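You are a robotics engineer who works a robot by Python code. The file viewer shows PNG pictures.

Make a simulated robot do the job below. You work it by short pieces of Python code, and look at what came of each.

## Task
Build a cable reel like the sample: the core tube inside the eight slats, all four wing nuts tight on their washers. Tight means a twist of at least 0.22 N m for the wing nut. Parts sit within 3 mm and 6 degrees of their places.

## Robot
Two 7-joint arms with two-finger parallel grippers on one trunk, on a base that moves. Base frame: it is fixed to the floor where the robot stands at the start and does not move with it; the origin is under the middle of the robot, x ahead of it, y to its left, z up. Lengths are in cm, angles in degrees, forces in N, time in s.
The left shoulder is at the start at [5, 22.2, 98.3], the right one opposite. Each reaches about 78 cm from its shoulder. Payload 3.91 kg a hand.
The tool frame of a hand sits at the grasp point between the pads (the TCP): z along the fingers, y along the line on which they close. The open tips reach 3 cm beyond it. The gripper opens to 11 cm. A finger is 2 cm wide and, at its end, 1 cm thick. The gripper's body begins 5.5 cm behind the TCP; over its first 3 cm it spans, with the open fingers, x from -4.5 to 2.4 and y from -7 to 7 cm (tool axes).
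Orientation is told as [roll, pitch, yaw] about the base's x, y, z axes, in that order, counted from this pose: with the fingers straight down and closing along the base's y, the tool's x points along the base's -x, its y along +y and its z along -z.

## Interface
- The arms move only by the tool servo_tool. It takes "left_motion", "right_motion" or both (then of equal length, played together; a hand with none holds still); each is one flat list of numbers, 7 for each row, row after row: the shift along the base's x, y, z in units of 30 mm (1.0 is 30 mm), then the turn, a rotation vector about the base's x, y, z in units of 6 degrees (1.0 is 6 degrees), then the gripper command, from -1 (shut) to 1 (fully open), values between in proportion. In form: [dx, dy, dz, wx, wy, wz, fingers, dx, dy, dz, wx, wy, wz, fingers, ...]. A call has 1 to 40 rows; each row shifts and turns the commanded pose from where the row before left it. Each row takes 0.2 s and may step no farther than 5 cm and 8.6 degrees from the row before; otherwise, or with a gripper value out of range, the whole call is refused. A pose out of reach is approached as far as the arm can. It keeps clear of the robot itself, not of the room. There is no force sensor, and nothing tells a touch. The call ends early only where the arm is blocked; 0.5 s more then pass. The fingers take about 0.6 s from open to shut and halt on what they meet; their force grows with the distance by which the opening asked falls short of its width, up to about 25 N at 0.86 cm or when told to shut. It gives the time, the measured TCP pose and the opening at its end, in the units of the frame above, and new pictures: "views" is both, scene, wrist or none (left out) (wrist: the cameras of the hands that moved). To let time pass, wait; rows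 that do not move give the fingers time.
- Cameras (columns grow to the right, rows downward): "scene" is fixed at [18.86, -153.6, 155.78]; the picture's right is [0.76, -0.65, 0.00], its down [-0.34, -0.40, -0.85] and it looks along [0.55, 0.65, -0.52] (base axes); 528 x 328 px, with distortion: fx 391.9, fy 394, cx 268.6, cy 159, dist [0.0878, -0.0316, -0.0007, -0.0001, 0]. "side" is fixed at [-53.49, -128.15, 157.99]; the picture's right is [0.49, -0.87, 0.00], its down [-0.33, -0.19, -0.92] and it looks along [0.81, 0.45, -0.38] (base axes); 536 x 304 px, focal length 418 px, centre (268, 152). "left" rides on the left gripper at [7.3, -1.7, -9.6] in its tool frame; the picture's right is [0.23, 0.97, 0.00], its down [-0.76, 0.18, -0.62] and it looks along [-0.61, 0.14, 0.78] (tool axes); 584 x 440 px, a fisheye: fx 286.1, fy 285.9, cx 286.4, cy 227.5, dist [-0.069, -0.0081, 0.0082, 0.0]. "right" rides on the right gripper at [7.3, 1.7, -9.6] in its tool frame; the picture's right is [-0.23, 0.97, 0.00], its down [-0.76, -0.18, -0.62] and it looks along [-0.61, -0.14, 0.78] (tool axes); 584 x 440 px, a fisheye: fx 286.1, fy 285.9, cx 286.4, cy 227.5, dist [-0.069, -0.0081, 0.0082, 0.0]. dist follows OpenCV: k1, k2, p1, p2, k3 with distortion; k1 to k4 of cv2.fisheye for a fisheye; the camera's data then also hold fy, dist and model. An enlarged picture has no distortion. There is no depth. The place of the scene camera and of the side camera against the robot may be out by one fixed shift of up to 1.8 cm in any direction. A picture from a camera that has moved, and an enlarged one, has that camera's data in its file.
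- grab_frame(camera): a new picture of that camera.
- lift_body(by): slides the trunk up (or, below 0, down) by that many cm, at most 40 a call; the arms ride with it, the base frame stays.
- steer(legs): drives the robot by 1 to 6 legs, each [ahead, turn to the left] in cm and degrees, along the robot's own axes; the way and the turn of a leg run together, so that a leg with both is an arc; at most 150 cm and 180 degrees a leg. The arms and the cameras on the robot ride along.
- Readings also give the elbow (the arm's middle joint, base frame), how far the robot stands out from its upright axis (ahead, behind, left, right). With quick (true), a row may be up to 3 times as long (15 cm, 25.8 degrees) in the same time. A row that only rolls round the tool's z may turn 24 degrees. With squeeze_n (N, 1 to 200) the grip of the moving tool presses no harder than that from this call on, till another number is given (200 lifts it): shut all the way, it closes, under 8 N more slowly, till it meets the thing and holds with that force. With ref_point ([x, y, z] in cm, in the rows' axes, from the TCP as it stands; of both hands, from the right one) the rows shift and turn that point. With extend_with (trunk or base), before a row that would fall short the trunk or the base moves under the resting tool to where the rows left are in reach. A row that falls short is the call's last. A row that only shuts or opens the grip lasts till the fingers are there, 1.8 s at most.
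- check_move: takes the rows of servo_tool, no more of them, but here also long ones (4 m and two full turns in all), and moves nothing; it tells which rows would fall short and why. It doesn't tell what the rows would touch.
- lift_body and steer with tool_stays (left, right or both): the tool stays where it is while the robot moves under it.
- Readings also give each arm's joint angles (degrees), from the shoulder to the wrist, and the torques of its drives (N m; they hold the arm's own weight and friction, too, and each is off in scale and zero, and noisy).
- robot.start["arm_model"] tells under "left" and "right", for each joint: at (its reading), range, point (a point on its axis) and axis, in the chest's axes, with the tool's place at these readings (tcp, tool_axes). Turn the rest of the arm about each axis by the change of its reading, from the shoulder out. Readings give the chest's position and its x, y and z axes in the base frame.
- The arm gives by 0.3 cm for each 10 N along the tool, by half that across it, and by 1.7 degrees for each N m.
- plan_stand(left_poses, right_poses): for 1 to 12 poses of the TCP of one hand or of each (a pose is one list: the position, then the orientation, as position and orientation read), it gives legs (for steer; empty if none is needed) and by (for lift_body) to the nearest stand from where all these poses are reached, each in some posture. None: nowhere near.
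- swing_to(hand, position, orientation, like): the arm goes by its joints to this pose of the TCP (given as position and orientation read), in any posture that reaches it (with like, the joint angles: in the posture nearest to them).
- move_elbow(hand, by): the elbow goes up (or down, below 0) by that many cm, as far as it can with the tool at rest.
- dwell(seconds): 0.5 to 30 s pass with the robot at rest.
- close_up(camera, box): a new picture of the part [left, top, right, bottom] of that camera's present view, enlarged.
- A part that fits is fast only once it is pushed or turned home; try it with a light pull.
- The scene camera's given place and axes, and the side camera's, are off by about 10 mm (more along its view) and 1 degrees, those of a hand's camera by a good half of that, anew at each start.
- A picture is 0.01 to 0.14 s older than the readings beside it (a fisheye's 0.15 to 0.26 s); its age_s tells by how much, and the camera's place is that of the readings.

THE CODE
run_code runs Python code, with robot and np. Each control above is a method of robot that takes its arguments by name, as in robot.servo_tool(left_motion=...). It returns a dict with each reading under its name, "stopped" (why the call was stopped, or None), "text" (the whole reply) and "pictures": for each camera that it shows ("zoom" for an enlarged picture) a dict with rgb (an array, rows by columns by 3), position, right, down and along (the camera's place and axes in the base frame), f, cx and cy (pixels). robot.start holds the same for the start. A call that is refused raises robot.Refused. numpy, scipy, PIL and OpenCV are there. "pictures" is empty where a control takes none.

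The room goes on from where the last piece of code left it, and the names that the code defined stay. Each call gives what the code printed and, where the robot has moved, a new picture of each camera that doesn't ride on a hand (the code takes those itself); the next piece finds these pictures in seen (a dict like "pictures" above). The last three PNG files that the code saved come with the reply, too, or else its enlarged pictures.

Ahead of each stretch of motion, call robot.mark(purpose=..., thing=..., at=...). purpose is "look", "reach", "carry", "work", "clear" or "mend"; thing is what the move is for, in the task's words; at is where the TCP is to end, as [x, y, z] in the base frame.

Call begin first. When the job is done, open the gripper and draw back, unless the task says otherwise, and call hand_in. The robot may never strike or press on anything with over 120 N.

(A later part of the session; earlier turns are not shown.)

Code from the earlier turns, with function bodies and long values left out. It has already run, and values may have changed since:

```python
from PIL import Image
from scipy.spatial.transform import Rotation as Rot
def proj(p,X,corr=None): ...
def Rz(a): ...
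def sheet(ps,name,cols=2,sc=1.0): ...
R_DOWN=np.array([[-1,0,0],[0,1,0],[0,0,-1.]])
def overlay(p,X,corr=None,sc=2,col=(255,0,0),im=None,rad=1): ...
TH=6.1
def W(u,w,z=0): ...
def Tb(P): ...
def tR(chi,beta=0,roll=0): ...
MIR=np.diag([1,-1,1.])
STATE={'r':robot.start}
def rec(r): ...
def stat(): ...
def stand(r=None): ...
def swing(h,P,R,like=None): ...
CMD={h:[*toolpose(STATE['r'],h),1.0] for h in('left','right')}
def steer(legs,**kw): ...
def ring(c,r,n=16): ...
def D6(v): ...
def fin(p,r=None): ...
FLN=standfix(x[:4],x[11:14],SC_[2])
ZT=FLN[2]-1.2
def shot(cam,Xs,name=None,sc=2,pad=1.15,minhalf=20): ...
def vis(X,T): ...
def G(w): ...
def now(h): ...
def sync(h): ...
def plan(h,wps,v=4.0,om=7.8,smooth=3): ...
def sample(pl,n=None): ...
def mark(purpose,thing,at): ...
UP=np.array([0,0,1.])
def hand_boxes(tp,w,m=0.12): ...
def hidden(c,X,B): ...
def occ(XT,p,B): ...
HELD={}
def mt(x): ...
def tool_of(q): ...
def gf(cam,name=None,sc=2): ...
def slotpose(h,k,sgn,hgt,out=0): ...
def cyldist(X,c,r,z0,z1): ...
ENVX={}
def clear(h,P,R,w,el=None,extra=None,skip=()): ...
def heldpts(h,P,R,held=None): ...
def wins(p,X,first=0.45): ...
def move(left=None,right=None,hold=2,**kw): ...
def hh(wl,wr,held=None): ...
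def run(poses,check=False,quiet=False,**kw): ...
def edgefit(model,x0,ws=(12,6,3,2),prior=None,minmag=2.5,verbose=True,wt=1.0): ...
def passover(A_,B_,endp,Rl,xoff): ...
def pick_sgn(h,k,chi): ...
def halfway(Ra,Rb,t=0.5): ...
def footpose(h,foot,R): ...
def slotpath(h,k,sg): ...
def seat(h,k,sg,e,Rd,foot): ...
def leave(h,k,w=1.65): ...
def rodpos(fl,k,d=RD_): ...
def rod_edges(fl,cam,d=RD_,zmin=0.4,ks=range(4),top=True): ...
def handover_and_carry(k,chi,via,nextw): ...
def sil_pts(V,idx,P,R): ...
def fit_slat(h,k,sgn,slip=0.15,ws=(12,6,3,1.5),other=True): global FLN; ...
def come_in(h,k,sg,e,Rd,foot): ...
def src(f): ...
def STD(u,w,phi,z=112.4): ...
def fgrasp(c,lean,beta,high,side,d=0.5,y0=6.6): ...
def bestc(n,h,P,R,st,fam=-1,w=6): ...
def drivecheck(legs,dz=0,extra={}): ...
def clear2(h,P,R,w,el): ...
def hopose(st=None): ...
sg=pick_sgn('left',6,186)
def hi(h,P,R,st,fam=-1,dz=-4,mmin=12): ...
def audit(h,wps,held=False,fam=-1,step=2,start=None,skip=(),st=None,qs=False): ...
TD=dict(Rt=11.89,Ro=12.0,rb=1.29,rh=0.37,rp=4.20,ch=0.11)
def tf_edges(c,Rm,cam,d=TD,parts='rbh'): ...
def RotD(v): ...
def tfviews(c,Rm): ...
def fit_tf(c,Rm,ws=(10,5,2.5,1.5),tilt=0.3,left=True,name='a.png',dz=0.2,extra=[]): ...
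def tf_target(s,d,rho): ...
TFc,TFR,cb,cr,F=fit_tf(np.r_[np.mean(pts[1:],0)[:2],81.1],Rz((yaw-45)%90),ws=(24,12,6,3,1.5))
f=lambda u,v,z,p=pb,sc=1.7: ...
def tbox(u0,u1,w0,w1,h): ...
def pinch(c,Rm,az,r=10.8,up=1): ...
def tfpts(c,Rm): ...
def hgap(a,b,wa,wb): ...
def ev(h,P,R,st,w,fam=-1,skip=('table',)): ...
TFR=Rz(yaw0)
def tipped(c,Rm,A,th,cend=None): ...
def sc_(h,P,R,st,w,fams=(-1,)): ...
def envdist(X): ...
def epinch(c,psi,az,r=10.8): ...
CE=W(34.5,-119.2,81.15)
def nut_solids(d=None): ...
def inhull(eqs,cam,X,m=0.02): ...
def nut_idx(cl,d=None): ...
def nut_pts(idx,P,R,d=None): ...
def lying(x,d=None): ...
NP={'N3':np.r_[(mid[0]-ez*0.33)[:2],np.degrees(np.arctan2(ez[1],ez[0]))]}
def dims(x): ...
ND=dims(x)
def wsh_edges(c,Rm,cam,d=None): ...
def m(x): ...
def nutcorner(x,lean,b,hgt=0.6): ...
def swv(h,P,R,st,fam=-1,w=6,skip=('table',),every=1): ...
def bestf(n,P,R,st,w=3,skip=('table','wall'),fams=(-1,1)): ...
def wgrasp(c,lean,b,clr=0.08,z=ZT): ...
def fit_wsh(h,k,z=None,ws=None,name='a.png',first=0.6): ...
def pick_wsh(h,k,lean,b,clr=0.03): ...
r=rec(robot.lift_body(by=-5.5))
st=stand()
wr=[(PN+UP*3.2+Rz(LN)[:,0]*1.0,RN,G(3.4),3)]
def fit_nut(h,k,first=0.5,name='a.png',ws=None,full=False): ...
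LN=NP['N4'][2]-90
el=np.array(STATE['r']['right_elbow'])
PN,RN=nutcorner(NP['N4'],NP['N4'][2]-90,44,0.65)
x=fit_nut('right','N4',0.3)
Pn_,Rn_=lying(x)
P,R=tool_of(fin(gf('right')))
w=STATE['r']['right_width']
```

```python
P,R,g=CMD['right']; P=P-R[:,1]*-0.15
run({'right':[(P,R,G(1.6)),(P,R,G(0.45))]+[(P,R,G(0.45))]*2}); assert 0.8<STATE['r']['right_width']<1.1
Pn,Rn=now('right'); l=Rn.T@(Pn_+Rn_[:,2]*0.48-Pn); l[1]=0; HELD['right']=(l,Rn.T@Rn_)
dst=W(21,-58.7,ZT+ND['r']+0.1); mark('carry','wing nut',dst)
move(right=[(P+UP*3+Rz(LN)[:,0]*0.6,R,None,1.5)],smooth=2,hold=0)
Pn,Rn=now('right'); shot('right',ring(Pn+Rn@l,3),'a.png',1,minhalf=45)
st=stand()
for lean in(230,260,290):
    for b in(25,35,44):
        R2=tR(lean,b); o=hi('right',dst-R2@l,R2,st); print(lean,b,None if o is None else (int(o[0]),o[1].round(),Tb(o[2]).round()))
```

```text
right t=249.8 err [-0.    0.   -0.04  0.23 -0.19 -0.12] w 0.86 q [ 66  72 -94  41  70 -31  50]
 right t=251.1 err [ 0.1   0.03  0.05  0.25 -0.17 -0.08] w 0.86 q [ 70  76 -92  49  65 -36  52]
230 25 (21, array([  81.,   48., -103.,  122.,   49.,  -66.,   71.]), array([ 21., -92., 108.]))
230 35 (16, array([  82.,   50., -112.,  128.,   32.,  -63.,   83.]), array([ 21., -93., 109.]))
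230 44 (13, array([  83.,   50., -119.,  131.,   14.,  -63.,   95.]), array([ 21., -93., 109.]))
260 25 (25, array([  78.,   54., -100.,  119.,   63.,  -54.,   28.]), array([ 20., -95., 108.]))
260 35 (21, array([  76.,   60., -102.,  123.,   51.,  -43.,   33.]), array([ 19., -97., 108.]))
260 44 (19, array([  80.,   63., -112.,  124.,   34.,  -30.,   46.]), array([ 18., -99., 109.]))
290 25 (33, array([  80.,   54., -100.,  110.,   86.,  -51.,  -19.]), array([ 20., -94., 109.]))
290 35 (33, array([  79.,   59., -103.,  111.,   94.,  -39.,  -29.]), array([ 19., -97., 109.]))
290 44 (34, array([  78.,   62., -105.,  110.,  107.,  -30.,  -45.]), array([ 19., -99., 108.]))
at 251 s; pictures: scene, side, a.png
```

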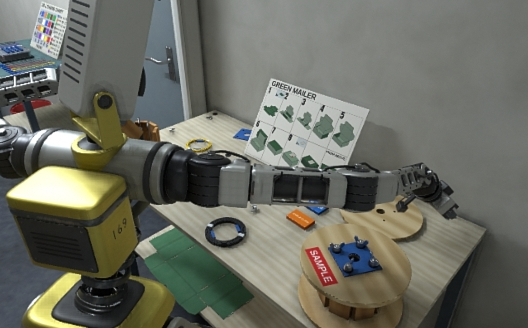

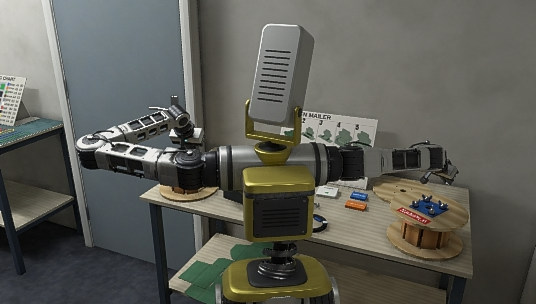

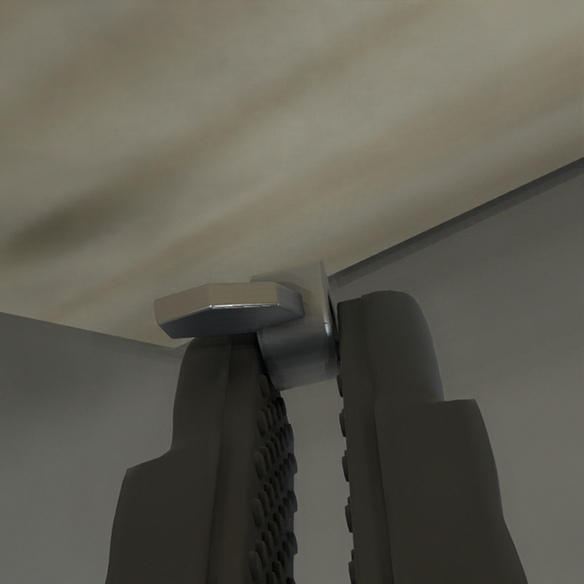

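```python
R2=tR(280,44); P2=dst-R2@l; P,R,g=CMD['right']
wr=[(W(45,-104,92),halfway(R,R2,0.15)),(W(32,-84,96),halfway(R,R2,0.6)),(P2+UP*5,R2),(P2+UP*0.15,R2,None,1.6)]
audit('right',wr,skip=('table',),qs=True); hh(None,wr); ok=move(right=wr,check=True)
```

```text
right 49/4.0[ 58 -41  51] 45/4.1[ 52 -47  49] 13/4.7[ 54 -51  41] 28/3.2sa[ 61 -49  30] 28/3.3sa[ 71 -46  18] 22/4.6[ 79 -49   5] 18/5.8[ 83 -47  -2] 17/5.0[ 83 -44  -6] 19/5.3[ 84 -38 -10] 23/5.0[ 86 -36 -16] 27/5.0[ 85 -30 -18] 28/4.3[ 86 -26 -18] 28/4.3[ 86 -26 -18]
hand-hand [77.3, 72.8, 68.5, 65.1, 60.4, 55.0, 49.2, 43.6, 38.5, 35.0, 35.3, 36.0]
25 rows: every row is in reach
at 251 s; pictures: scene, side
```

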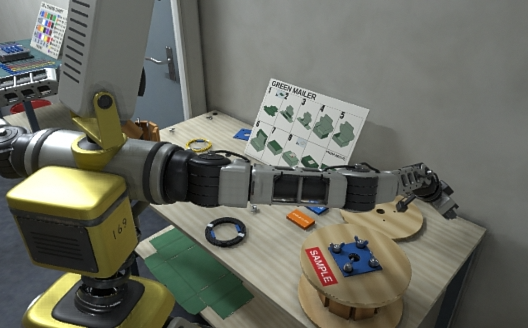

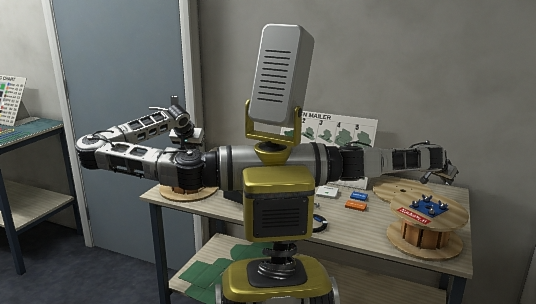

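```python
ps=sample(plan('right',wr)); run({'right':ps[:9]}); el=np.array(STATE['r']['right_elbow']); cl=clear('right',*now('right'),1,el,skip=('table',)); print(Tb(el),cl); assert el[2]>107
run({'right':ps[9:]+[ps[-1]]*2}); stat()
Pn,Rn=now('right'); c=Pn+Rn@l; print(c,c[2]-ZT-ND['r']); shot('right',ring(c,3),'a.png',1,minhalf=45)
```

```text
right t=253.4 err [0.04 0.33 0.13 0.09 0.02 0.22] w 0.86 q [ 75 107 -86 115  73 -36  24]
[   1.344 -112.58   113.92 ] (3.6, 'sample')
 right t=256.6 err [ 0.06  0.14  0.1  -0.02  0.3   0.06] w 0.86 q [ 67  64 -93 115  85 -30 -20]
left [57.23, -37.14, 103.57] [0.1, -35.0, 16.4] w 1.09 q [102  73 -87 128  80 -71  39] el [-34. -17. 115.]
right [79.4, -69.36, 83.61] [0.5, -44.0, 99.7] w 0.86 q [ 67  64 -93 115  85 -30 -20] el [  17. -100.  106.]
t 256.6 base [36.8, -81.62, 36.5] chest [36.44, -81.77, 112.07] out [46.1, 29.3, 56.2, 54.5]
[ 79.168 -68.2    80.991] 0.34762926930356264
at 257 s; pictures: scene, side, a.png
```

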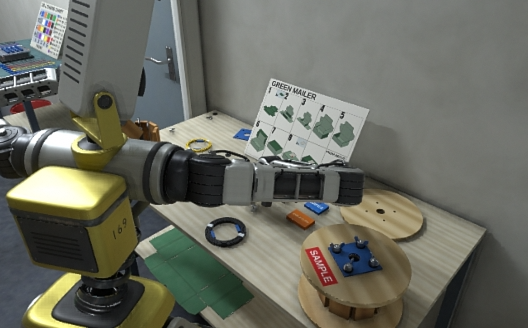

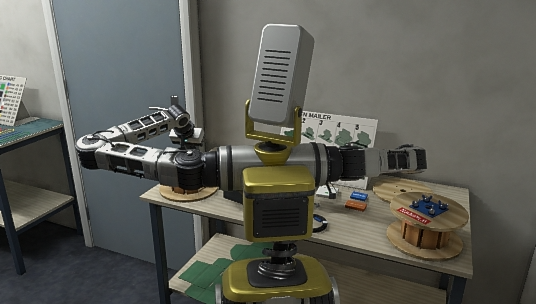

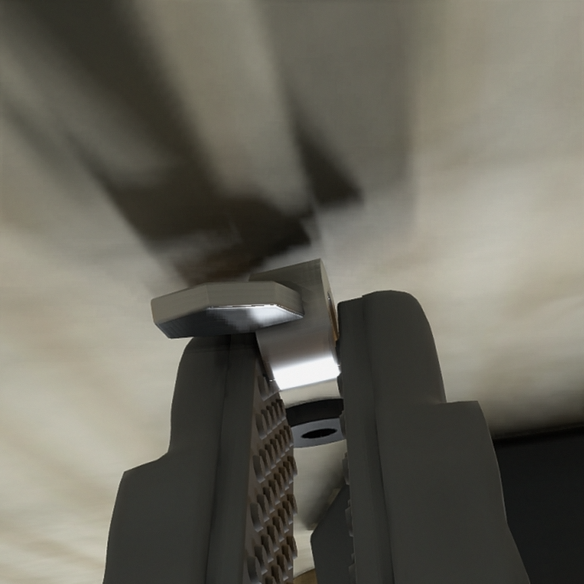

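```python
P,R,g=CMD['right']; P1=P-UP*0.33
run({'right':[(P1,R,g)]*2},quiet=True); mark('clear','wing nut',P1+UP*4)
run({'right':[(P1,R,G(1.7))]*2},quiet=True)
Rn_2=R@HELD['right'][1]; NP['N4']=np.r_[(c-Rn_2[:,2]*0.48)[:2],np.degrees(np.arctan2(Rn_2[1,2],Rn_2[0,2]))]
move(right=[(P1+UP*3,R,None,1.8),(P1+UP*11+Rz(TH)@[5,-3,0],tR(262,30),-1)],hold=1); stat()
x=fit_nut('right','N4',0.5,full=True)
drivecheck([[0,-24]],0,extra={'left':heldpts('left',*now('left'),None)})
```

```text
right t=260.0 err [ 0.13  0.11 -0.05  0.13  0.24  0.1 ] w 0.0 q [ 83  66 -85 118  84 -60   6]
left [57.23, -37.14, 103.57] [0.1, -35.0, 16.4] w 1.09 q [102  73 -87 128  80 -71  39] el [-34. -17. 115.]
right [84.77, -71.91, 94.08] [0.3, -30.1, 81.8] w 0.0 q [ 83  66 -85 118  84 -60   6] el [  18. -100.  110.]
t 260.0 base [36.8, -81.62, 36.5] chest [36.44, -81.77, 112.07] out [48.4, 29.3, 56.2, 55.0]
edges ['28/38/82 m0.37']
N4 [ 78.75 -68.24  10.01   0.02  -2.96   0.54] moved [0.05 0.05 0.03]
end [-22.9 -67.5] 6.0 card [27.2 17.6 12.5  7.5  4.4  2.2  2.6  1.8  1.8  2.6 42.4 38.7] other 1.9
left (4.3, 'box') [4.4, 4.3, 4.3]
right (4.8, 'sample') [7.8, 7.8, 7.7]
at 260 s; pictures: scene, side, a.png
```

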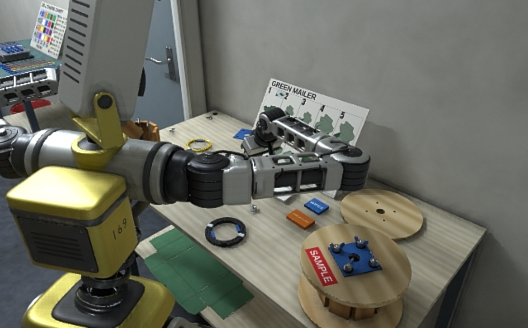

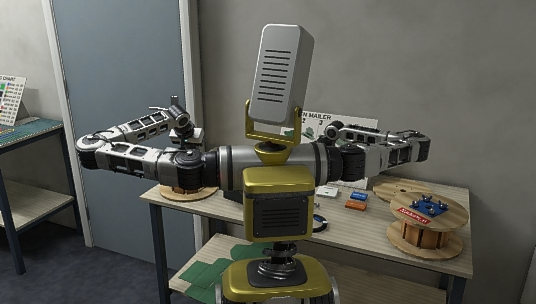

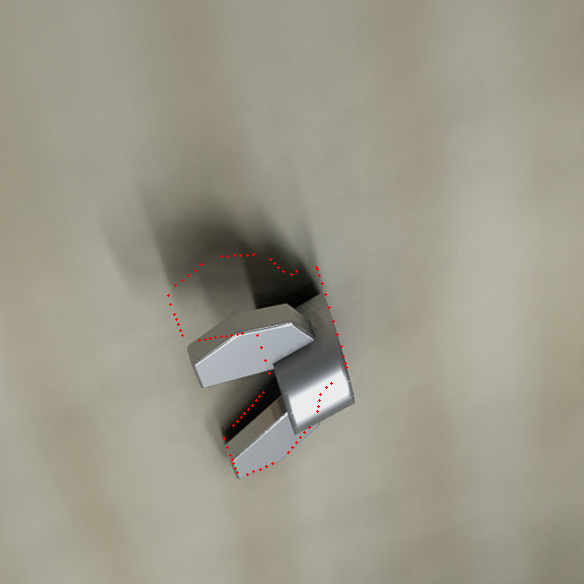

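```python
def fit_nut(h,k,first=0.5,name='a.png',ws=None,sr=1.5,rolls=(None,)):
    x00=np.r_[NP[k],np.zeros(6-len(NP[k]))]; P,R=lying(x00); p=shot(h,ring(P+R[:,2],2.6),minhalf=35); hb=hand_boxes(p['tool'],STATE['r'][h+'_width']) if h in('left','right') else []; res=[]
    for rl in rolls:
        x0=x00.copy(); x0[3]=0
        if rl is not None: x0[4]=rl
        x=x0.copy()
        for it,w_ in enumerate((ws or wins(p,P,first),(6,3,2))):
            P,R=lying(x); idx=nut_idx(R.T@(p['position']-P)); V=occ(nut_pts(idx,P,R),p,hb)[1][:,6]
            def m(x,idx=idx,V=V):
                X,T=nut_pts(idx,*lying(x)); T[:,6]=V; return [(p,X,T,None)]
            x,sd,obs=edgefit(m,x,w_,prior=lambda x:[x[3]/0.05,(x[4]-x0[4])/sr,(x[5]-x0[5])/max(1,sr/3)],minmag=3,verbose=False)
        e_,nn,ok=obs[0]; good=((np.abs(((proj(p,m(x)[0][1])-e_)*nn).sum(1))<1)&ok).sum()/V.sum(); res.append((good,x,m))
    good,x,m=max(res,key=lambda a:a[0]); print(k,x.round(2),'moved',(x-x00)[:3].round(2),'good',[round(a[0],2) for a in res]); NP[k]=x.copy(); NP[k][3]=0
    Image.fromarray(overlay(p,vis(*m(x)[0][1:3]),None,1)).save(name); return x
x=fit_nut('right','N4',0.5,sr=8,rolls=(-22,22))
mark('reach','top flange',TFc+UP*2.5); r=steer([[0,-24]]); print(r['stopped']); stat(); st=stand()
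for h in('left','right'): sync(h)
def dragpose(c,lean,b,d=0.6):
    R=tR(lean,b); off=d*(np.tan(np.radians(b))-1/np.tan(np.radians(b)))/2
    return np.array(c)-UP*d-Rz(lean)[:,0]*off-R@[1,0,3],R
for lean,b in((200,30),(215,30),(200,22)):
    bestf('start %d %d'%(lean,b),*dragpose(TFc,lean,b),st,0,fams=(-1,)); bestf('mid',*dragpose(W(38.5,-110,81.15),lean,b),st,0,fams=(-1,)); bestf('end',*dragpose(CE,lean,b),st,0,fams=(-1,))
```

```text
N4 [ 78.7  -67.92   8.11  -0.07 -28.52   0.59] moved [-0.05  0.32 -1.89] good [np.float64(0.35), np.float64(0.22)]
stand [-22.865 -67.523 112.07 ] 5.6
None
left [73.76, -49.7, 103.46] [0.1, -35.0, -8.1] w 1.09 q [102  73 -87 128  80 -71  39] el [-12. -16. 114.]
right [84.43, -92.69, 94.1] [0.4, -30.1, 57.4] w 0.0 q [ 83  66 -85 118  84 -60   6] el [   0. -114.  111.]
t 261.9 base [36.06, -82.24, 11.8] chest [36.44, -81.77, 112.07] out [48.3, 29.3, 56.3, 55.0]
   start 200 30 34 (4.3, 'sample') [  87   42 -113   54  101  -39    3] [   9. -105.  110.]
   mid 58 (-0.7, 'sample') [ 50  61 -51  66  78 -56 -11] [  -0. -113.  103.]
   end 52 (1.5, 'sample') [ 39  66 -34  59  84 -59 -28] [  -4. -115.  103.]
   start 215 30 32 (4.1, 'sample') [  87   40 -115   46  122  -42  -28] [  10. -104.  110.]
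   mid 51 (1.3, 'sample') [ 67  62 -78  57 103 -52 -37] [   1. -113.  106.]
   end 40 (2.5, 'sample') [ 56  66 -60  47 105 -60 -54] [  -1. -114.  105.]
   start 200 22 36 (5.0, 'sample') [  85   36 -107   43  103  -51   -3] [  11. -102.  109.]
   mid 48 (0.1, 'sample') [ 55  56 -51  59  74 -67 -12] [   2. -111.  103.]
   end 46 (2.1, 'sample') [ 56  65 -56  53  87 -64 -27] [  -1. -114.  105.]
at 262 s; pictures: scene, side, a.png
```

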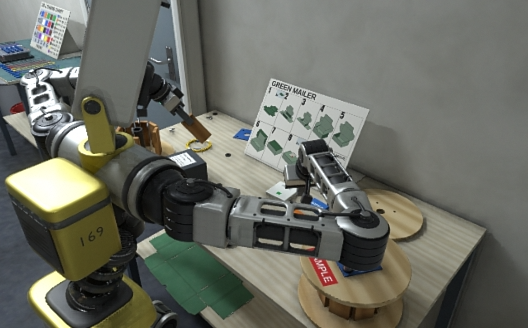

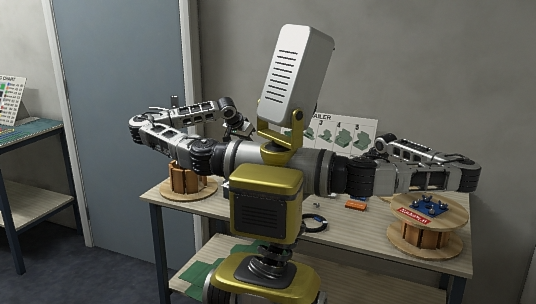

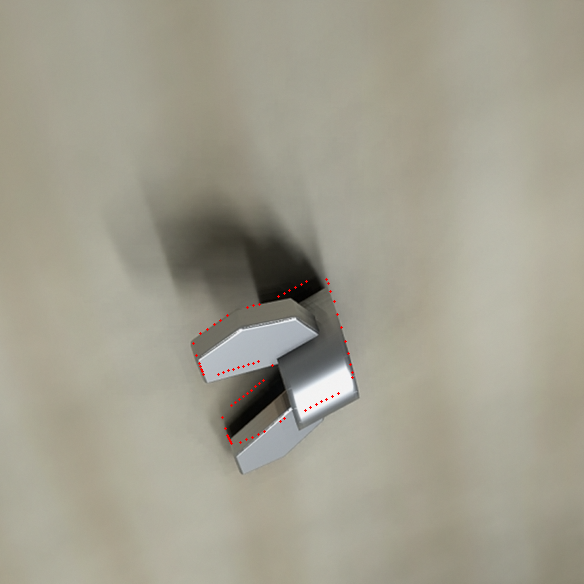

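```python
CE=W(35.2,-119.2,81.15)
DP=[dragpose(TFc,205,30,0.55),dragpose(W(43.5,-109,81.15),218,30,0.55),dragpose(W(39.5,-116,81.15),228,28,0.55),dragpose(CE,230,28,0.55)]
for P_,R_ in DP:
    o=hi('right',P_,R_,st); print(int(o[0]),o[1].round(),Tb(o[2]).round(),clear2('right',P_,R_,0,o[2]))
P,R,g=CMD['right']; wr=[(DP[0][0]+UP*7-Rz(TH)[:,0]*2,halfway(R,DP[0][1],0.8),-1),(DP[0][0]+UP*2.2,DP[0][1],-1,2.5)]
audit('right',wr,skip=('table',)); move(right=wr,check=True)
```

```text
46 [ 80.  43. -98.  52.  96. -44.  -5.] [   9. -106.  108.] ('hand', np.float64(7.8), array([  7.8,   1.7, -10.3]), 'arm', array([9. , 6.4, 4.8, 3.9, 2.9, 3.4, 4.3, 5.2]))
23 [  81.   46. -106.   30.  132.  -53.  -56.] [   8. -107.  108.] ('hand', np.float64(6.0), array([  7.8,   1.7, -10.3]), 'arm', array([7.9, 5.5, 4.3, 3.1, 2.6, 3.4, 4.3, 5.2]))
Traceback (most recent call last):
  File "code150", line 4, in <module>
    o=hi('right',P_,R_,st); print(int(o[0]),o[1].round(),Tb(o[2]).round(),clear2('right',P_,R_,0,o[2]))
                                      ~^^^
TypeError: 'NoneType' object is not subscriptable
at 262 s; pictures: none, as the robot has not moved
```

```python
DP=[dragpose(TFc,203,30,0.55),dragpose(W(42,-109,81.15),206,30,0.55),dragpose(W(38.5,-115.5,81.15),210,30,0.55),dragpose(CE,213,30,0.55)]
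for P_,R_ in DP:
    o=hi('right',P_,R_,st); print(int(o[0]),o[1].round(),Tb(o[2]).round(),clear2('right',P_,R_,0,o[2]))
P,R,g=CMD['right']; wr=[(DP[0][0]+UP*7-Rz(TH)[:,0]*2,halfway(R,DP[0][1],0.8),-1),(DP[0][0]+UP*2.2,DP[0][1],-1,2.5)]
audit('right',wr,skip=('table',)); move(right=wr,check=True); move(right=wr+DP,check=True)
```

```text
46 [ 80.  43. -98.  53.  94. -44.  -2.] [   9. -106.  108.] ('hand', np.float64(7.8), array([  7.8,  -1.7, -10.3]), 'arm', array([9. , 6.4, 4.8, 3.9, 2.9, 3.4, 4.3, 5.2]))
44 [ 79.  56. -97.  51. 109. -46. -27.] [   5. -111.  108.] ('hand', np.float64(3.0), array([  7.8,   1.7, -10.3]), 'arm', array([5.6, 4. , 3.3, 2.2, 2.7, 3.7, 4.6, 5.8]))
40 [ 75.  62. -92.  46. 117. -51. -45.] [   2. -113.  108.] ('hand', np.float64(3.6), array([  7.8,   1.7, -10.3]), 'arm', array([5.8, 4.2, 3.9, 2.7, 2.8, 3.5, 4.7, 6.4]))
39 [ 72.  67. -89.  46. 121. -54. -54.] [  -0. -114.  108.] ('hand', np.float64(2.9), array([  1.4,   6. , -12. ]), 'arm', array([6.4, 4.8, 4.3, 3.9, 3.8, 4.5, 5.9, 7.8]))
right 28/4.4 38/3.6sa 53/3.5sa 56/5.1 53/4.8 49/3.9sa 49/3.9sa
13 rows: every row is in reach
19 rows: every row is in reach
at 262 s; pictures: scene, side
```

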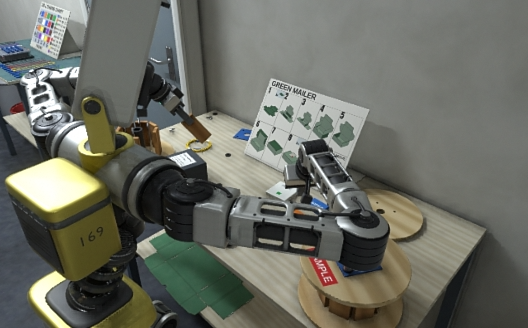

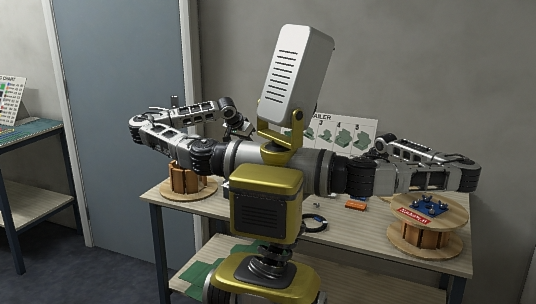

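```python
move(right=wr); stat(); el=np.array(STATE['r']['right_elbow']); print(clear2('right',*now('right'),0,el))
def fit_tf1(c,Rm,ws=(14,7,3,1.5),cams=('right',),tilt=0.3,dz=0.15,name='a.png',extra=[]):
    vs=[]; parts=[]
    for h in cams:
        vs+=[shot(h,ring(c,5))]; parts+=['bh']
        vs+=[fin(gf(h)) if h in('left','right') else shot(h,ring(c,12.3))]; parts+=['r']
    hb=sum([hand_boxes(now(h),STATE['r'][h+'_width'],0.2) for h in('left','right')],[])+list(extra); VIS={}
    def m(x):
        out=[]
        for i,p in enumerate(vs):
            X,T=tf_edges(x[:3],RotD(x[3:6])@Rm,p['position'],TD,parts[i])
            if i not in VIS:
                VIS[i]=T[:,6]*~hidden(p['position'],X,hb)
                if p.get('model')=='fisheye': uv=proj(p,X); VIS[i]*=np.hypot(uv[:,0]-286,uv[:,1]-227)<275
            T[:,6]=VIS[i]; out.append((p,X,T,D6(x[6:12]) if p['cam']!=cams[0] else None))
        return out
    x,sd,_=edgefit(m,np.r_[c,np.zeros(9)],ws,prior=lambda x:np.r_[(x[2]-c[2])/dz,x[3:5]/tilt,x[6:9]/.2,x[9:12]/.3])
    c2=x[:3]; R2=RotD(x[3:6])@Rm; print('flange',Tb(c2).round(2),'moved',(c2-c).round(2),x[3:6].round(2),'yaw',np.degrees(np.arctan2(R2[1,0],R2[0,0])).round(2),'tilt',np.degrees(R2[:2,2]).round(2))
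    sheet([overlay(p,vis(X,T),c_,1) for p,X,T,c_ in m(x)],name,cols=2); return c2,R2
TFc,TFR=fit_tf1(TFc,TFR,ws=(24,12,6,3,1.5))
```

```text
right t=264.5 err [ 0.02 -0.06 -0.04 -0.03 -0.11 -0.18] w 0.0 q [ 76  44 -84  56  84 -51   0]
left [73.78, -49.72, 103.46] [0.1, -35.0, -8.1] w 1.09 q [102  73 -87 128  80 -71  39] el [-12. -16. 114.]
right [107.11, -104.04, 85.87] [0.0, -30.1, 22.8] w 0.0 q [ 76  44 -84  56  84 -51   0] el [   8. -106.  107.]
t 264.5 base [36.06, -82.24, 11.8] chest [36.51, -81.79, 112.01] out [67.1, 29.3, 56.2, 47.7]
('hand', np.float64(7.8), array([  7.8,  -1.7, -10.3]), 'arm', array([10.2,  7.5,  5.9,  4.3,  3.1,  3.3,  3.7,  4.2]))
edges ['88/88/88 m0.09', '62/62/70 m0.18']
flange [ 46.07 -96.95  81.12] moved [ 0.04 -0.01 -0.04] [-0.02 -0.04 -0.06] yaw 4.75 tilt [-0.04  0.02]
at 265 s; pictures: scene, side, a.png
```

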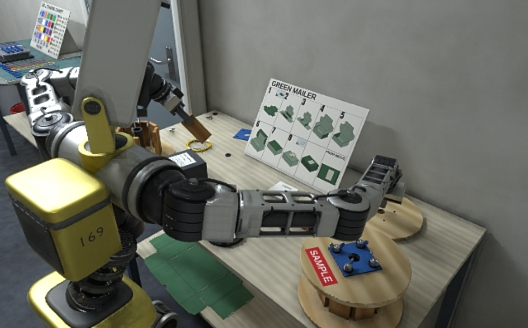

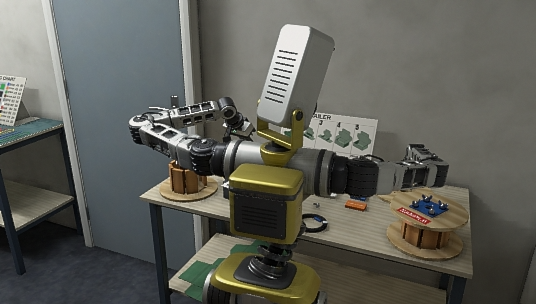

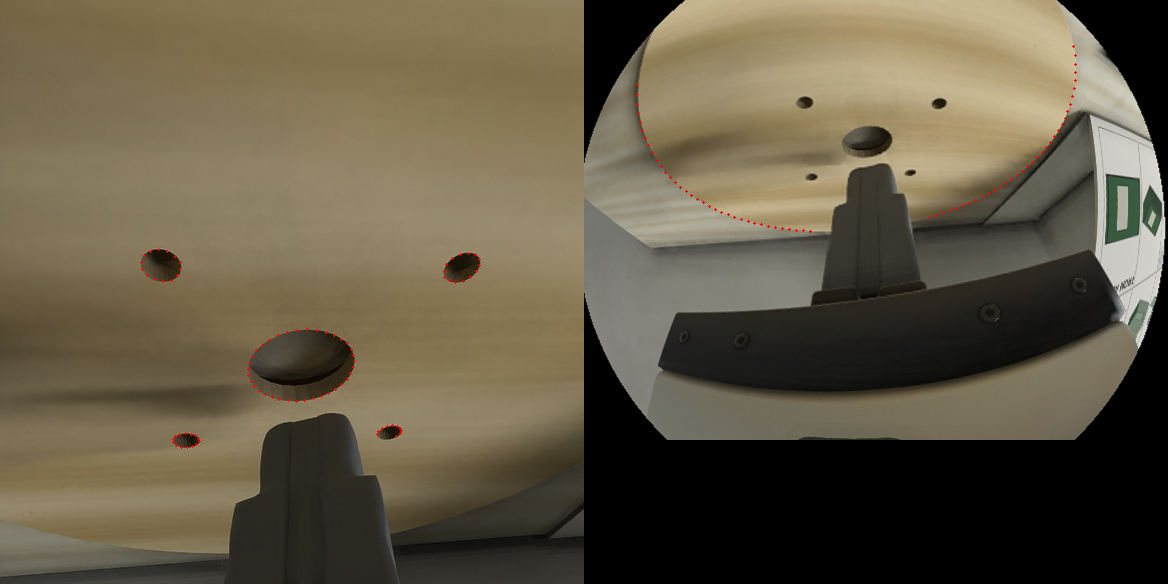

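```python
r=rec(robot.move_elbow(hand='right',by=4)); print(r['stopped'],r['right_elbow'],np.round(r['right_joint angles'])); sync('right')
DP[0]=dragpose(TFc,203,30,0.58); mark('work','top flange',DP[-1][0])
move(right=[DP[0]+(None,1.0)],smooth=2,hold=1); el=np.array(STATE['r']['right_elbow']); print(Tb(el),clear2('right',*now('right'),0,el))
P,R=now('right'); print('corner',(P+R@[1,0,3]-TFc).round(2))
DP[1]=dragpose(W(42,-109,81.12),206,30,0.58)
move(right=[DP[1]+(None,2.2)]); el=np.array(STATE['r']['right_elbow']); print(Tb(el),clear2('right',*now('right'),0,el))
TFc,TFR=fit_tf1(W(42,-108.8,81.12),TFR,ws=(24,12,6,3,1.5)); P,R=now('right'); print('corner',(P+R@[1,0,3]-TFc).round(2))
```

```text
None [72.04, -116.7, 111.03] [  89.   43. -111.   56.  102.  -41.   -1.]
 right t=266.8 err [-0.    0.08 -0.03 -0.07 -0.16 -0.15] w 0.0 q [  86   42 -110   53  103  -39   -2]
[   9.64 -105.16  109.88] ('hand', np.float64(7.8), array([  7.8,  -1.7, -10.3]), 'arm', array([8.9, 6.6, 5.4, 4.8, 4.1, 4.8, 6. , 7.2]))
corner [-0.3  -0.06 -0.61]
 right t=268.9 err [-0.06  0.08  0.11  0.62  0.02  0.09] w 0.0 q [  82   56 -104   51  114  -44  -28]
[   4.596 -110.766  109.03 ] ('hand', np.float64(2.9), array([  7.8,   1.7, -10.3]), 'arm', array([5.6, 4.1, 3.4, 2.5, 3.2, 4.2, 5.3, 6.6]))
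edges ['49/51/55 m0.13', '54/58/69 m0.14']
flange [  42.48 -108.6    81.08] moved [ 0.45  0.25 -0.04] [-0.01  0.13 -2.27] yaw 2.48 tilt [0.09 0.03]
corner [-0.79 -0.48 -0.42]
at 269 s; pictures: scene, side, a.png
```

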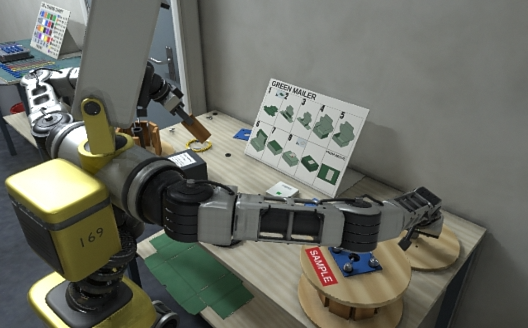

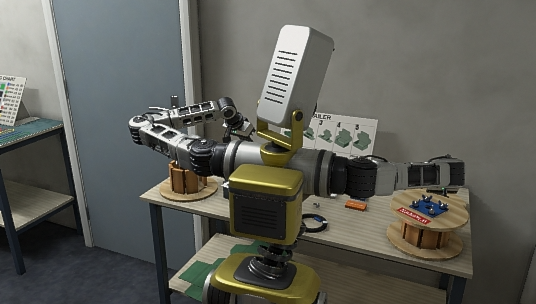

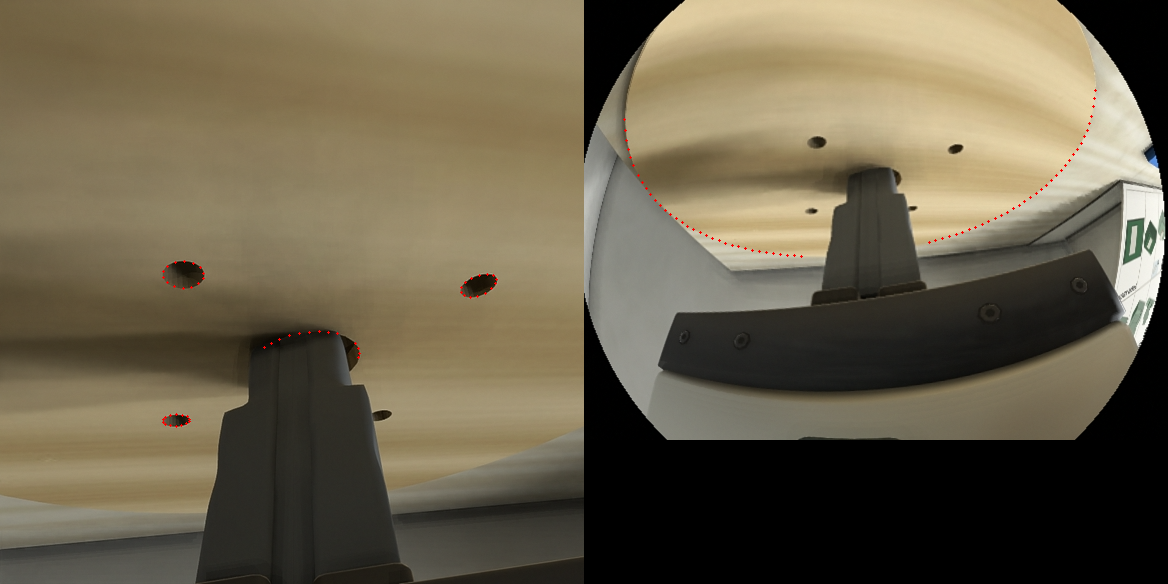

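```python
DP[2]=dragpose(W(38.5,-115.7,81.1),210,30,0.66); DP[3]=dragpose(W(34.7,-119.45,81.1),213,30,0.66)
move(right=[DP[2]+(None,2.2),DP[3]+(None,1.6)]); el=np.array(STATE['r']['right_elbow']); print(Tb(el),clear2('right',*now('right'),0,el))
TFc,TFR=fit_tf1(W(35.2,-119.2,81.1),TFR@Rz(-2),ws=(30,15,8,4,2,1.5)); P,R=now('right'); print('corner',(P+R@[1,0,3]-TFc).round(2))
shot('scene',[W(0,-121,80),W(60,-121,80),W(30,-135,70),W(30,-105,90)],'b.png',2)
```

```text
right t=271.2 err [-0.    0.28  0.55  0.45 -0.49  0.1 ] w 0.0 q [ 76  68 -96  48 125 -52 -55]
[  -0.412 -114.897  108.64 ] ('hand', np.float64(2.6), array([  1.4,   6. , -12. ]), 'arm', array([6.3, 5. , 4.7, 4.5, 4.5, 5.4, 6.8, 8.7]))
edges ['43/43/51 m0.09', '62/63/71 m0.10']
flange [  35.4  -118.79   81.18] moved [0.16 0.43 0.08] [-0.02 -0.04  7.97] yaw 8.45 tilt [0.05 0.06]
corner [-0.93 -0.63 -0.18]
at 271 s; pictures: scene, side, a.png, b.png
```

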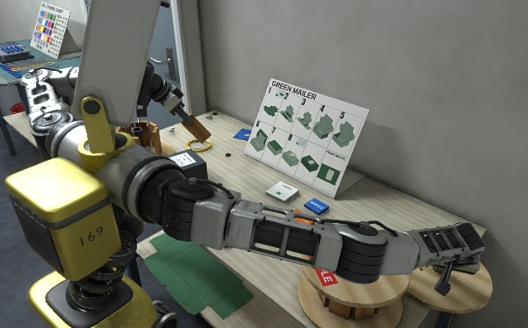

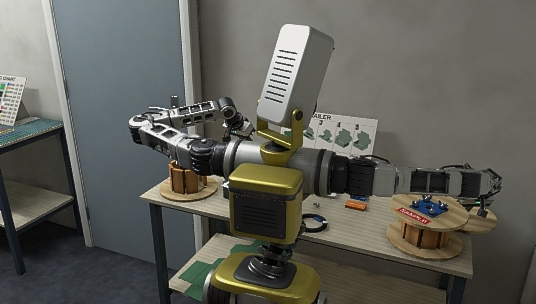

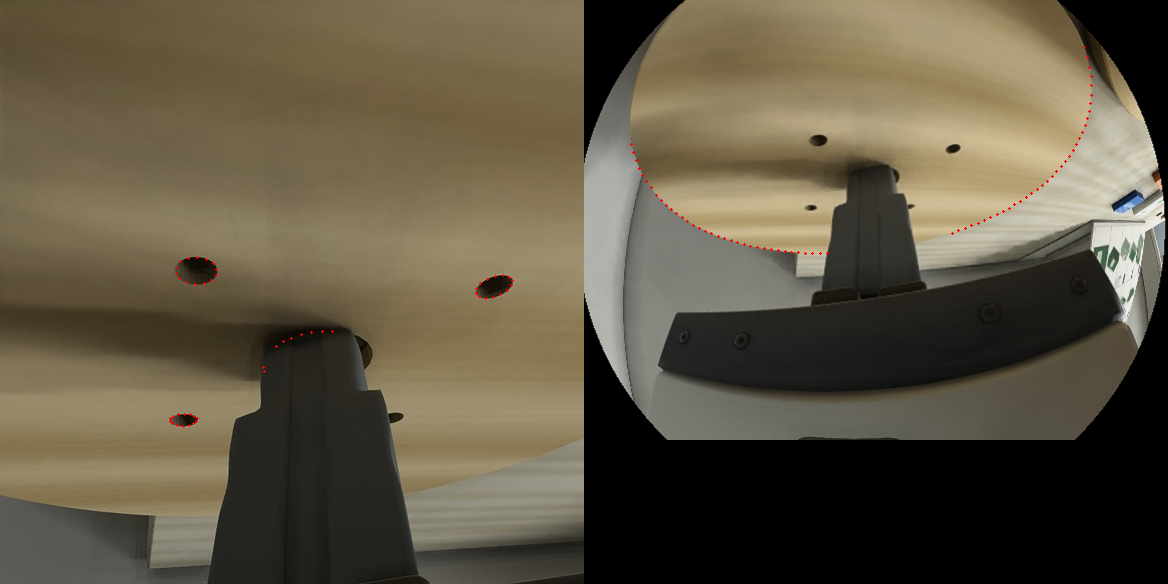

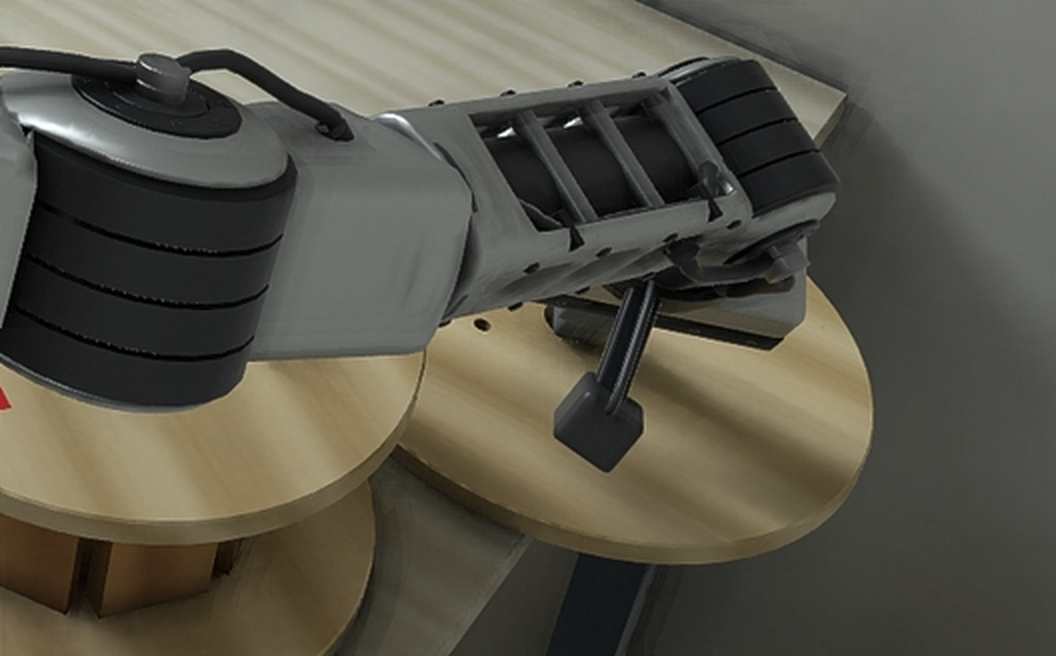

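```python
def afk(h,q,st):
    RS=Rot.from_euler('YXZ',[-q[0],q[1],q[2]],degrees=True); R4=Rot.from_euler('y',-q[3],degrees=True); S=np.array([5,22.22,0])
    el=S+RS.apply([2,0,-29.76]); w=el+(RS*R4).apply([-2,0,-28.8]); R=(RS*R4*Rot.from_euler('ZYZ',[q[4],-q[5],q[6]],degrees=True)).as_matrix()@R_DOWN; P=w+19*R[:,2]
    if h=='right': P,el,R=MIR@P,MIR@el,MIR@R@MIR
    Rs=Rz(st[3]); return Rs@P+st[:3],Rs@R,Rs@el+st[:3]
st=stand(); q=np.array(STATE['r']['right_joint angles']); print(afk('right',q,st)[0],now('right')[0])
ENVX['tf']=lambda X:cyldist(X,TFc,12,79.9,81.15)
PSI,AZ=22,220
Pp,Rp=epinch(TFc,PSI,AZ); print(Tb(Pp),Tb(Pp+Rp@[-1,0,3]))
s2=st.copy(); s2[2]=102
def armcl(P,R,el):
    wr=P-19*R[:,2]; F_=wr+(el-wr)*np.linspace(0,1,8)[:,None]; D=envdist(F_); return {k:round((D[k]-np.linspace(5.5,7,8)).min(),1) for k in('table','sample')}
for m_,c_,q_,e_ in swv('right',Pp,Rp,s2,1,3,('tf',),2):
    if q_[2]<40 and q_[0]>-45: print(int(m_),q_.round(),Tb(e_).round(),armcl(Pp,Rp,e_))
HT=(Rp.T@(TFc-Pp),Rp.T@TFR)
def tfpose(c,yaw): R=Rz(yaw)@HT[1].T; return np.array(c)-R@HT[0],R
for u,w_,phi,z in((-26.5,-45,25,115),(-26.5,-40,10,115),(-30,-38,0,115),(-36,-25,0,115),(-26.5,-50,40,115),(-26.5,-45,25,120)):
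    s=STD(u,w_,phi,z); print(u,w_,phi,z)
    for hgt in(96,92): 
        P_,R_=tfpose(np.r_[FLN[:2],hgt],FLN[3]); o=hi('right',P_,R_,s,1,mmin=25); print('   put',None if o is None else (int(o[0]),o[1].round(),Tb(o[2]).round()))
    o=hi('left',*slotpose('left',6,sg,0),s,mmin=25); print('   slat',None if o is None else (int(o[0]),o[1].round()))
```

```text
[  98.23  -127.485   83.937] [  98.341 -127.555   84.091]
[  27.128 -125.733   80.581] [  29.535 -123.682   80.581]
42 [  2.  54.  25.  49. -40.  63.  -7.] [ -11. -113.   85.] {'table': np.float64(-2.5), 'sample': np.float64(2.3)}
42 [ -0.  57.  19.  49. -31.  61. -10.] [ -12. -114.   86.] {'table': np.float64(-2.0), 'sample': np.float64(2.8)}
42 [ -2.  60.  13.  49. -22.  59. -14.] [ -12. -115.   88.] {'table': np.float64(-1.4), 'sample': np.float64(3.2)}
42 [ -3.  63.   7.  49. -13.  58. -18.] [ -12. -115.   89.] {'table': np.float64(-0.8), 'sample': np.float64(3.6)}
42 [ -4.  67.   0.  49.  -4.  58. -22.] [ -12. -116.   90.] {'table': np.float64(-0.2), 'sample': np.float64(3.8)}
42 [ -3.  70.  -8.  49.   6.  58. -26.] [ -12. -117.   91.] {'table': np.float64(0.4), 'sample': np.float64(3.9)}
42 [ -1.  73. -17.  49.  15.  59. -29.] [ -11. -117.   93.] {'table': np.float64(1.0), 'sample': np.float64(3.9)}
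42 [  4.  76. -29.  49.  24.  60. -33.] [ -11. -117.   94.] {'table': np.float64(1.5), 'sample': np.float64(3.8)}
42 [ 13.  79. -45.  49.  33.  61. -36.] [ -10. -117.   95.] {'table': np.float64(2.0), 'sample': np.float64(3.6)}
42 [ 27.  80. -67.  49.  42.  63. -39.] [  -9. -118.   96.] {'table': np.float64(2.4), 'sample': np.float64(3.3)}
42 [ 47.  81. -94.  49.  50.  66. -42.] [  -8. -117.   97.] {'table': np.float64(2.5), 'sample': np.float64(2.9)}
27 [  66.   80. -120.   49.   58.   68.  -44.] [  -7. -117.   98.] {'table': np.float64(2.7), 'sample': np.float64(2.2)}
7 [  79.   78. -140.   49.   66.   71.  -46.] [  -6. -117.   99.] {'table': np.float64(2.8), 'sample': np.float64(1.6)}
42 [  7.  48.  35.  49. -56.  68.  -2.] [ -10. -112.   83.] {'table': np.float64(-3.6), 'sample': np.float64(1.0)}
42 [  4.  51.  30.  49. -48.  65.  -5.] [ -11. -112.   84.] {'table': np.float64(-3.1), 'sample': np.float64(1.7)}
-26.5 -45 25 115
   put (14, array([ 10.,  -8., -69., 101., 102.,  78., 158.]), array([-10., -55.,  86.]))
   put (0, array([  52.,   -6., -108.,   95.,  145.,  115., -171.]), array([  6., -49.,  97.]))
   slat (24, array([ 84.,  20., -87.,  87.,  84., -91.,  42.]))
-26.5 -40 10 115
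   put (16, array([  8.,  -7., -75., 104., 106.,  70., 156.]), array([-14., -55.,  86.]))
   put (3, array([  57.,  -11., -117.,   99.,  149.,  111., -167.]), array([  4., -50.,  99.]))
   slat (24, array([ 83.,  35., -86., 103.,  84., -91.,  58.]))
-30 -38 0 115
   put (6, array([  67.,  -13., -116.,  102.,  156.,  103., -166.]), array([  1., -52., 103.]))
   put (9, array([  63.,  -14., -121.,   96.,  154.,  102., -161.]), array([  0., -51., 101.]))
   slat (26, array([ 85.,  43., -89., 104.,  86., -88.,  61.]))
-36 -25 0 115
   put (12, array([  76.,   13., -121.,  119.,  152.,   96., -158.]), array([ -3., -52., 107.]))
   put (15, array([  73.,   11., -126.,  113.,  148.,   96., -154.]), array([ -3., -51., 105.]))
   slat (23, array([ 84.,  15., -86.,  76.,  84., -91.,  61.]))
-26.5 -50 40 115
   put (13, array([ 11.,  -9., -59.,  98.,  98.,  82., 158.]), array([ -8., -55.,  87.]))
   put (6, array([  1., -14., -51.,  92.,  86.,  70., 166.]), array([-13., -56.,  87.]))
   slat (24, array([ 85.,   2., -88.,  65.,  85., -90.,  24.]))
-26.5 -45 25 120
   put (1, array([  51.,   -6., -109.,   93.,  144.,  114., -170.]), array([  6., -49., 101.]))
   put (5, array([  46.,   -6., -110.,   86.,  140.,  110., -167.]), array([  4., -50.,  99.]))
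   slat (30, array([ 81.,  19., -92.,  85.,  82., -84.,  42.]))
at 271 s; pictures: none, as the robot has not moved
```

```python
res=[]
for u in(-26.5,-32,-38,-44,-50):
  for w_ in(-45,-35,-25,-15,-5,5):
    for phi in(-30,-15,0,15,30):
      for z in(108,116):
        s=STD(u,w_,phi,z); o=hi('left',*slotpose('left',6,sg,0),s,mmin=25); ml=-1 if o is None else int(o[0])
        if ml<12: continue
        for fam in(1,-1):
            os_=[hi('right',*tfpose(np.r_[FLN[:2],hgt],FLN[3]),s,fam,mmin=25) for hgt in(97,92)]
            if all(o is not None for o in os_): res.append((int(min(o[0] for o in os_)),fam,u,w_,phi,z,ml,os_[1][1].round().astype(int),Tb(os_[1][2]).round()))
for fam in(1,-1):
    for r_ in sorted([a for a in res if a[1]==fam],key=lambda a:-min(a[0],a[6]))[:10]: print(r_)
```

```text
(24, 1, -32, 5, -30, 116, 25, array([  73,   43, -121,  109,  105,   44, -126]), array([-30., -44., 108.]))
(25, 1, -38, -35, 15, 108, 24, array([ 14,   3, -55, 114, 122,  61, 147]), array([-20., -53.,  79.]))
(24, 1, -38, -5, -30, 116, 25, array([  73,   21, -120,  101,  124,   50, -138]), array([-26., -48., 107.]))
(24, 1, -44, -5, -30, 116, 25, array([  75,   13, -120,   87,  124,   45, -130]), array([-29., -45., 107.]))
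(23, 1, -32, -5, -30, 116, 24, array([  69,   29, -120,  113,  122,   54, -146]), array([-24., -50., 105.]))
(26, 1, -38, 5, -30, 108, 22, array([  81,   40, -112,  108,  120,   33, -131]), array([-33., -44., 104.]))
(25, 1, -38, 5, -30, 116, 22, array([  76,   34, -121,   97,  107,   42, -119]), array([-31., -42., 109.]))
(23, 1, -38, -5, -15, 116, 20, array([  70,   39, -119,  113,  124,   58, -144]), array([-22., -50., 107.]))
(19, 1, -32, -45, 30, 108, 24, array([ 16,  -4, -61, 107, 110,  78, 152]), array([-10., -54.,  80.]))
(19, 1, -32, -35, 15, 108, 25, array([  7,   2, -62, 119, 114,  66, 146]), array([-17., -53.,  79.]))
(26, -1, -32, -35, 15, 116, 26, array([ 33,  12, -91, 107, -57, -89,  -3]), array([ -5., -55.,  91.]))
(26, -1, -38, -5, -30, 108, 26, array([  85,   24, -119,  112,  -42,  -50,   36]), array([-26., -50., 105.]))
(25, -1, -32, -25, -15, 116, 26, array([  63,    3, -121,  108,  -40,  -85,   18]), array([ -8., -54., 101.]))
(25, -1, -44, -15, -30, 108, 25, array([  83,    2, -115,   95,  -31,  -52,   32]), array([-25., -51., 104.]))
(30, -1, -44, -15, -15, 108, 25, array([  83,   19, -116,  108,  -30,  -63,   28]), array([-20., -53., 104.]))
(25, -1, -44, -15, -15, 116, 25, array([  74,   15, -121,   97,  -41,  -63,   36]), array([-20., -51., 107.]))
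(32, -1, -44, -5, -30, 108, 25, array([  84,   18, -115,   98,  -43,  -42,   40]), array([-30., -47., 104.]))
(24, -1, -32, -45, 30, 116, 24, array([ 28,   5, -79,  96, -61, -91,  -6]), array([ -4., -55.,  90.]))
(24, -1, -32, 5, -30, 116, 25, array([  73,   43, -121,  109,  -75,  -44,   54]), array([-30., -44., 108.]))
(24, -1, -38, -35, 15, 108, 24, array([ 48,  15, -86, 114, -41, -89,  -8]), array([ -5., -55.,  88.]))
at 271 s; pictures: none, as the robot has not moved
```

```python
P,R,g=CMD['right']; P1=P+UP*8+Rz(TH)@[1,-3,0]; o=hi('right',P1,R,st,dz=-2.5); q0=o[1]; print(q0.round())
Ppre=Pp-Rp[:,2]*5.6+UP*11
L=[a for a in swv('right',Ppre,Rp,st,1,4,(),1) if a[2][2]<0 and a[2][0]>0]; m_,c_,q1,e_=min(L,key=lambda a:abs(a[2][2]+85)); print(m_,c_,q1.round(),Tb(e_))
for t in np.linspace(0,1,9):
    P_,R_,e_=afk('right',q0+(q1-q0)*t,st); print(Tb(P_).round(),clear('right',P_,R_,4,e_),Tb(e_).round())
move(right=[(P+UP*2,R,None,2),(P1,R,G(4))],check=True)
```

```text
[ 77.  65. -75.  35. 108. -70. -56.]
43.21190169172061 (6.3, 'table') [ 45.  88. -98.  53.  54.  72. -44.] [ -10.911 -118.316  109.603]
[  35. -123.   92.] (7.3, 'sample') [   1. -114.  109.]
[  35. -129.   89.] (4.5, 'tf') [  -0. -114.  109.]
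[  34. -135.   89.] (4.5, 'tf') [  -2. -115.  108.]
[  34. -139.   89.] (5.6, 'sample') [  -4. -116.  108.]
[  33. -140.   91.] (5.0, 'sample') [  -5. -116.  108.]
[  32. -139.   92.] (5.1, 'sample') [  -7. -117.  108.]
[  30. -136.   92.] (5.8, 'sample') [  -8. -118.  108.]
[  27. -132.   92.] (7.0, 'sample') [ -10. -118.  109.]
[  22. -128.   92.] (6.3, 'table') [ -11. -118.  110.]
7 rows: every row is in reach
at 271 s; pictures: scene, side
```

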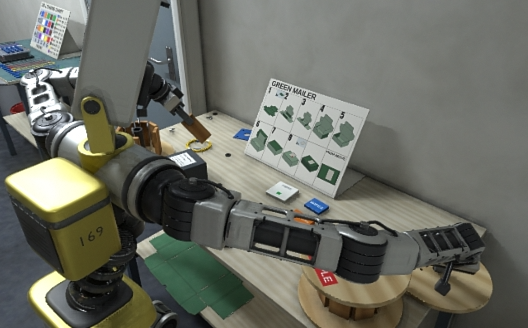

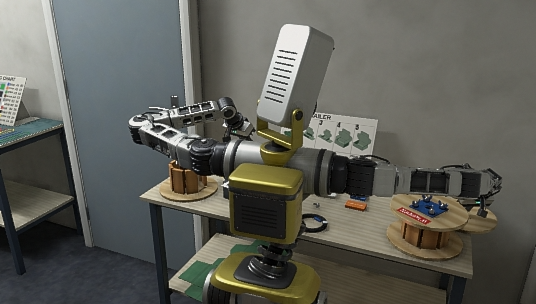

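```python
mark('reach','top flange',Pp)
move(right=[(P+UP*2,R,None,2),(P1,R,G(4))],hold=0)
TFc,TFR=fit_tf1(TFc,TFR,name='b.png'); Pp,Rp=epinch(TFc,PSI,AZ); Ppre=Pp-Rp[:,2]*5.6+UP*11
r=swing('right',Ppre,Rp,q1); print(r['stopped']); stat(); gf('right','a.png',1.6)
```

```text
right t=272.6 err [-0.04 -0.01 -0.05  0.16 -0.08  0.16] w 3.98 q [ 85  66 -92  37 120 -66 -57]
edges ['92/92/92 m0.15', '77/77/82 m0.21']
flange [  35.04 -119.21   81.13] moved [-0.31 -0.45 -0.05] [-0.04 -0.02  1.9 ] yaw 10.35 tilt [0.03 0.09]
None
left [73.78, -49.71, 103.45] [0.1, -35.0, -8.1] w 1.09 q [102  73 -87 128  80 -71  39] el [-12. -16. 114.]
right [87.08, -137.46, 91.54] [-89.7, -0.2, 118.0] w 3.98 q [  48   88 -103   53   55   72  -44] el [ -11. -118.  110.]
t 276.4 base [36.06, -82.24, 11.8] chest [36.51, -81.74, 111.99] out [45.9, 29.3, 56.3, 77.6]
at 276 s; pictures: scene, side, b.png, a.png
```

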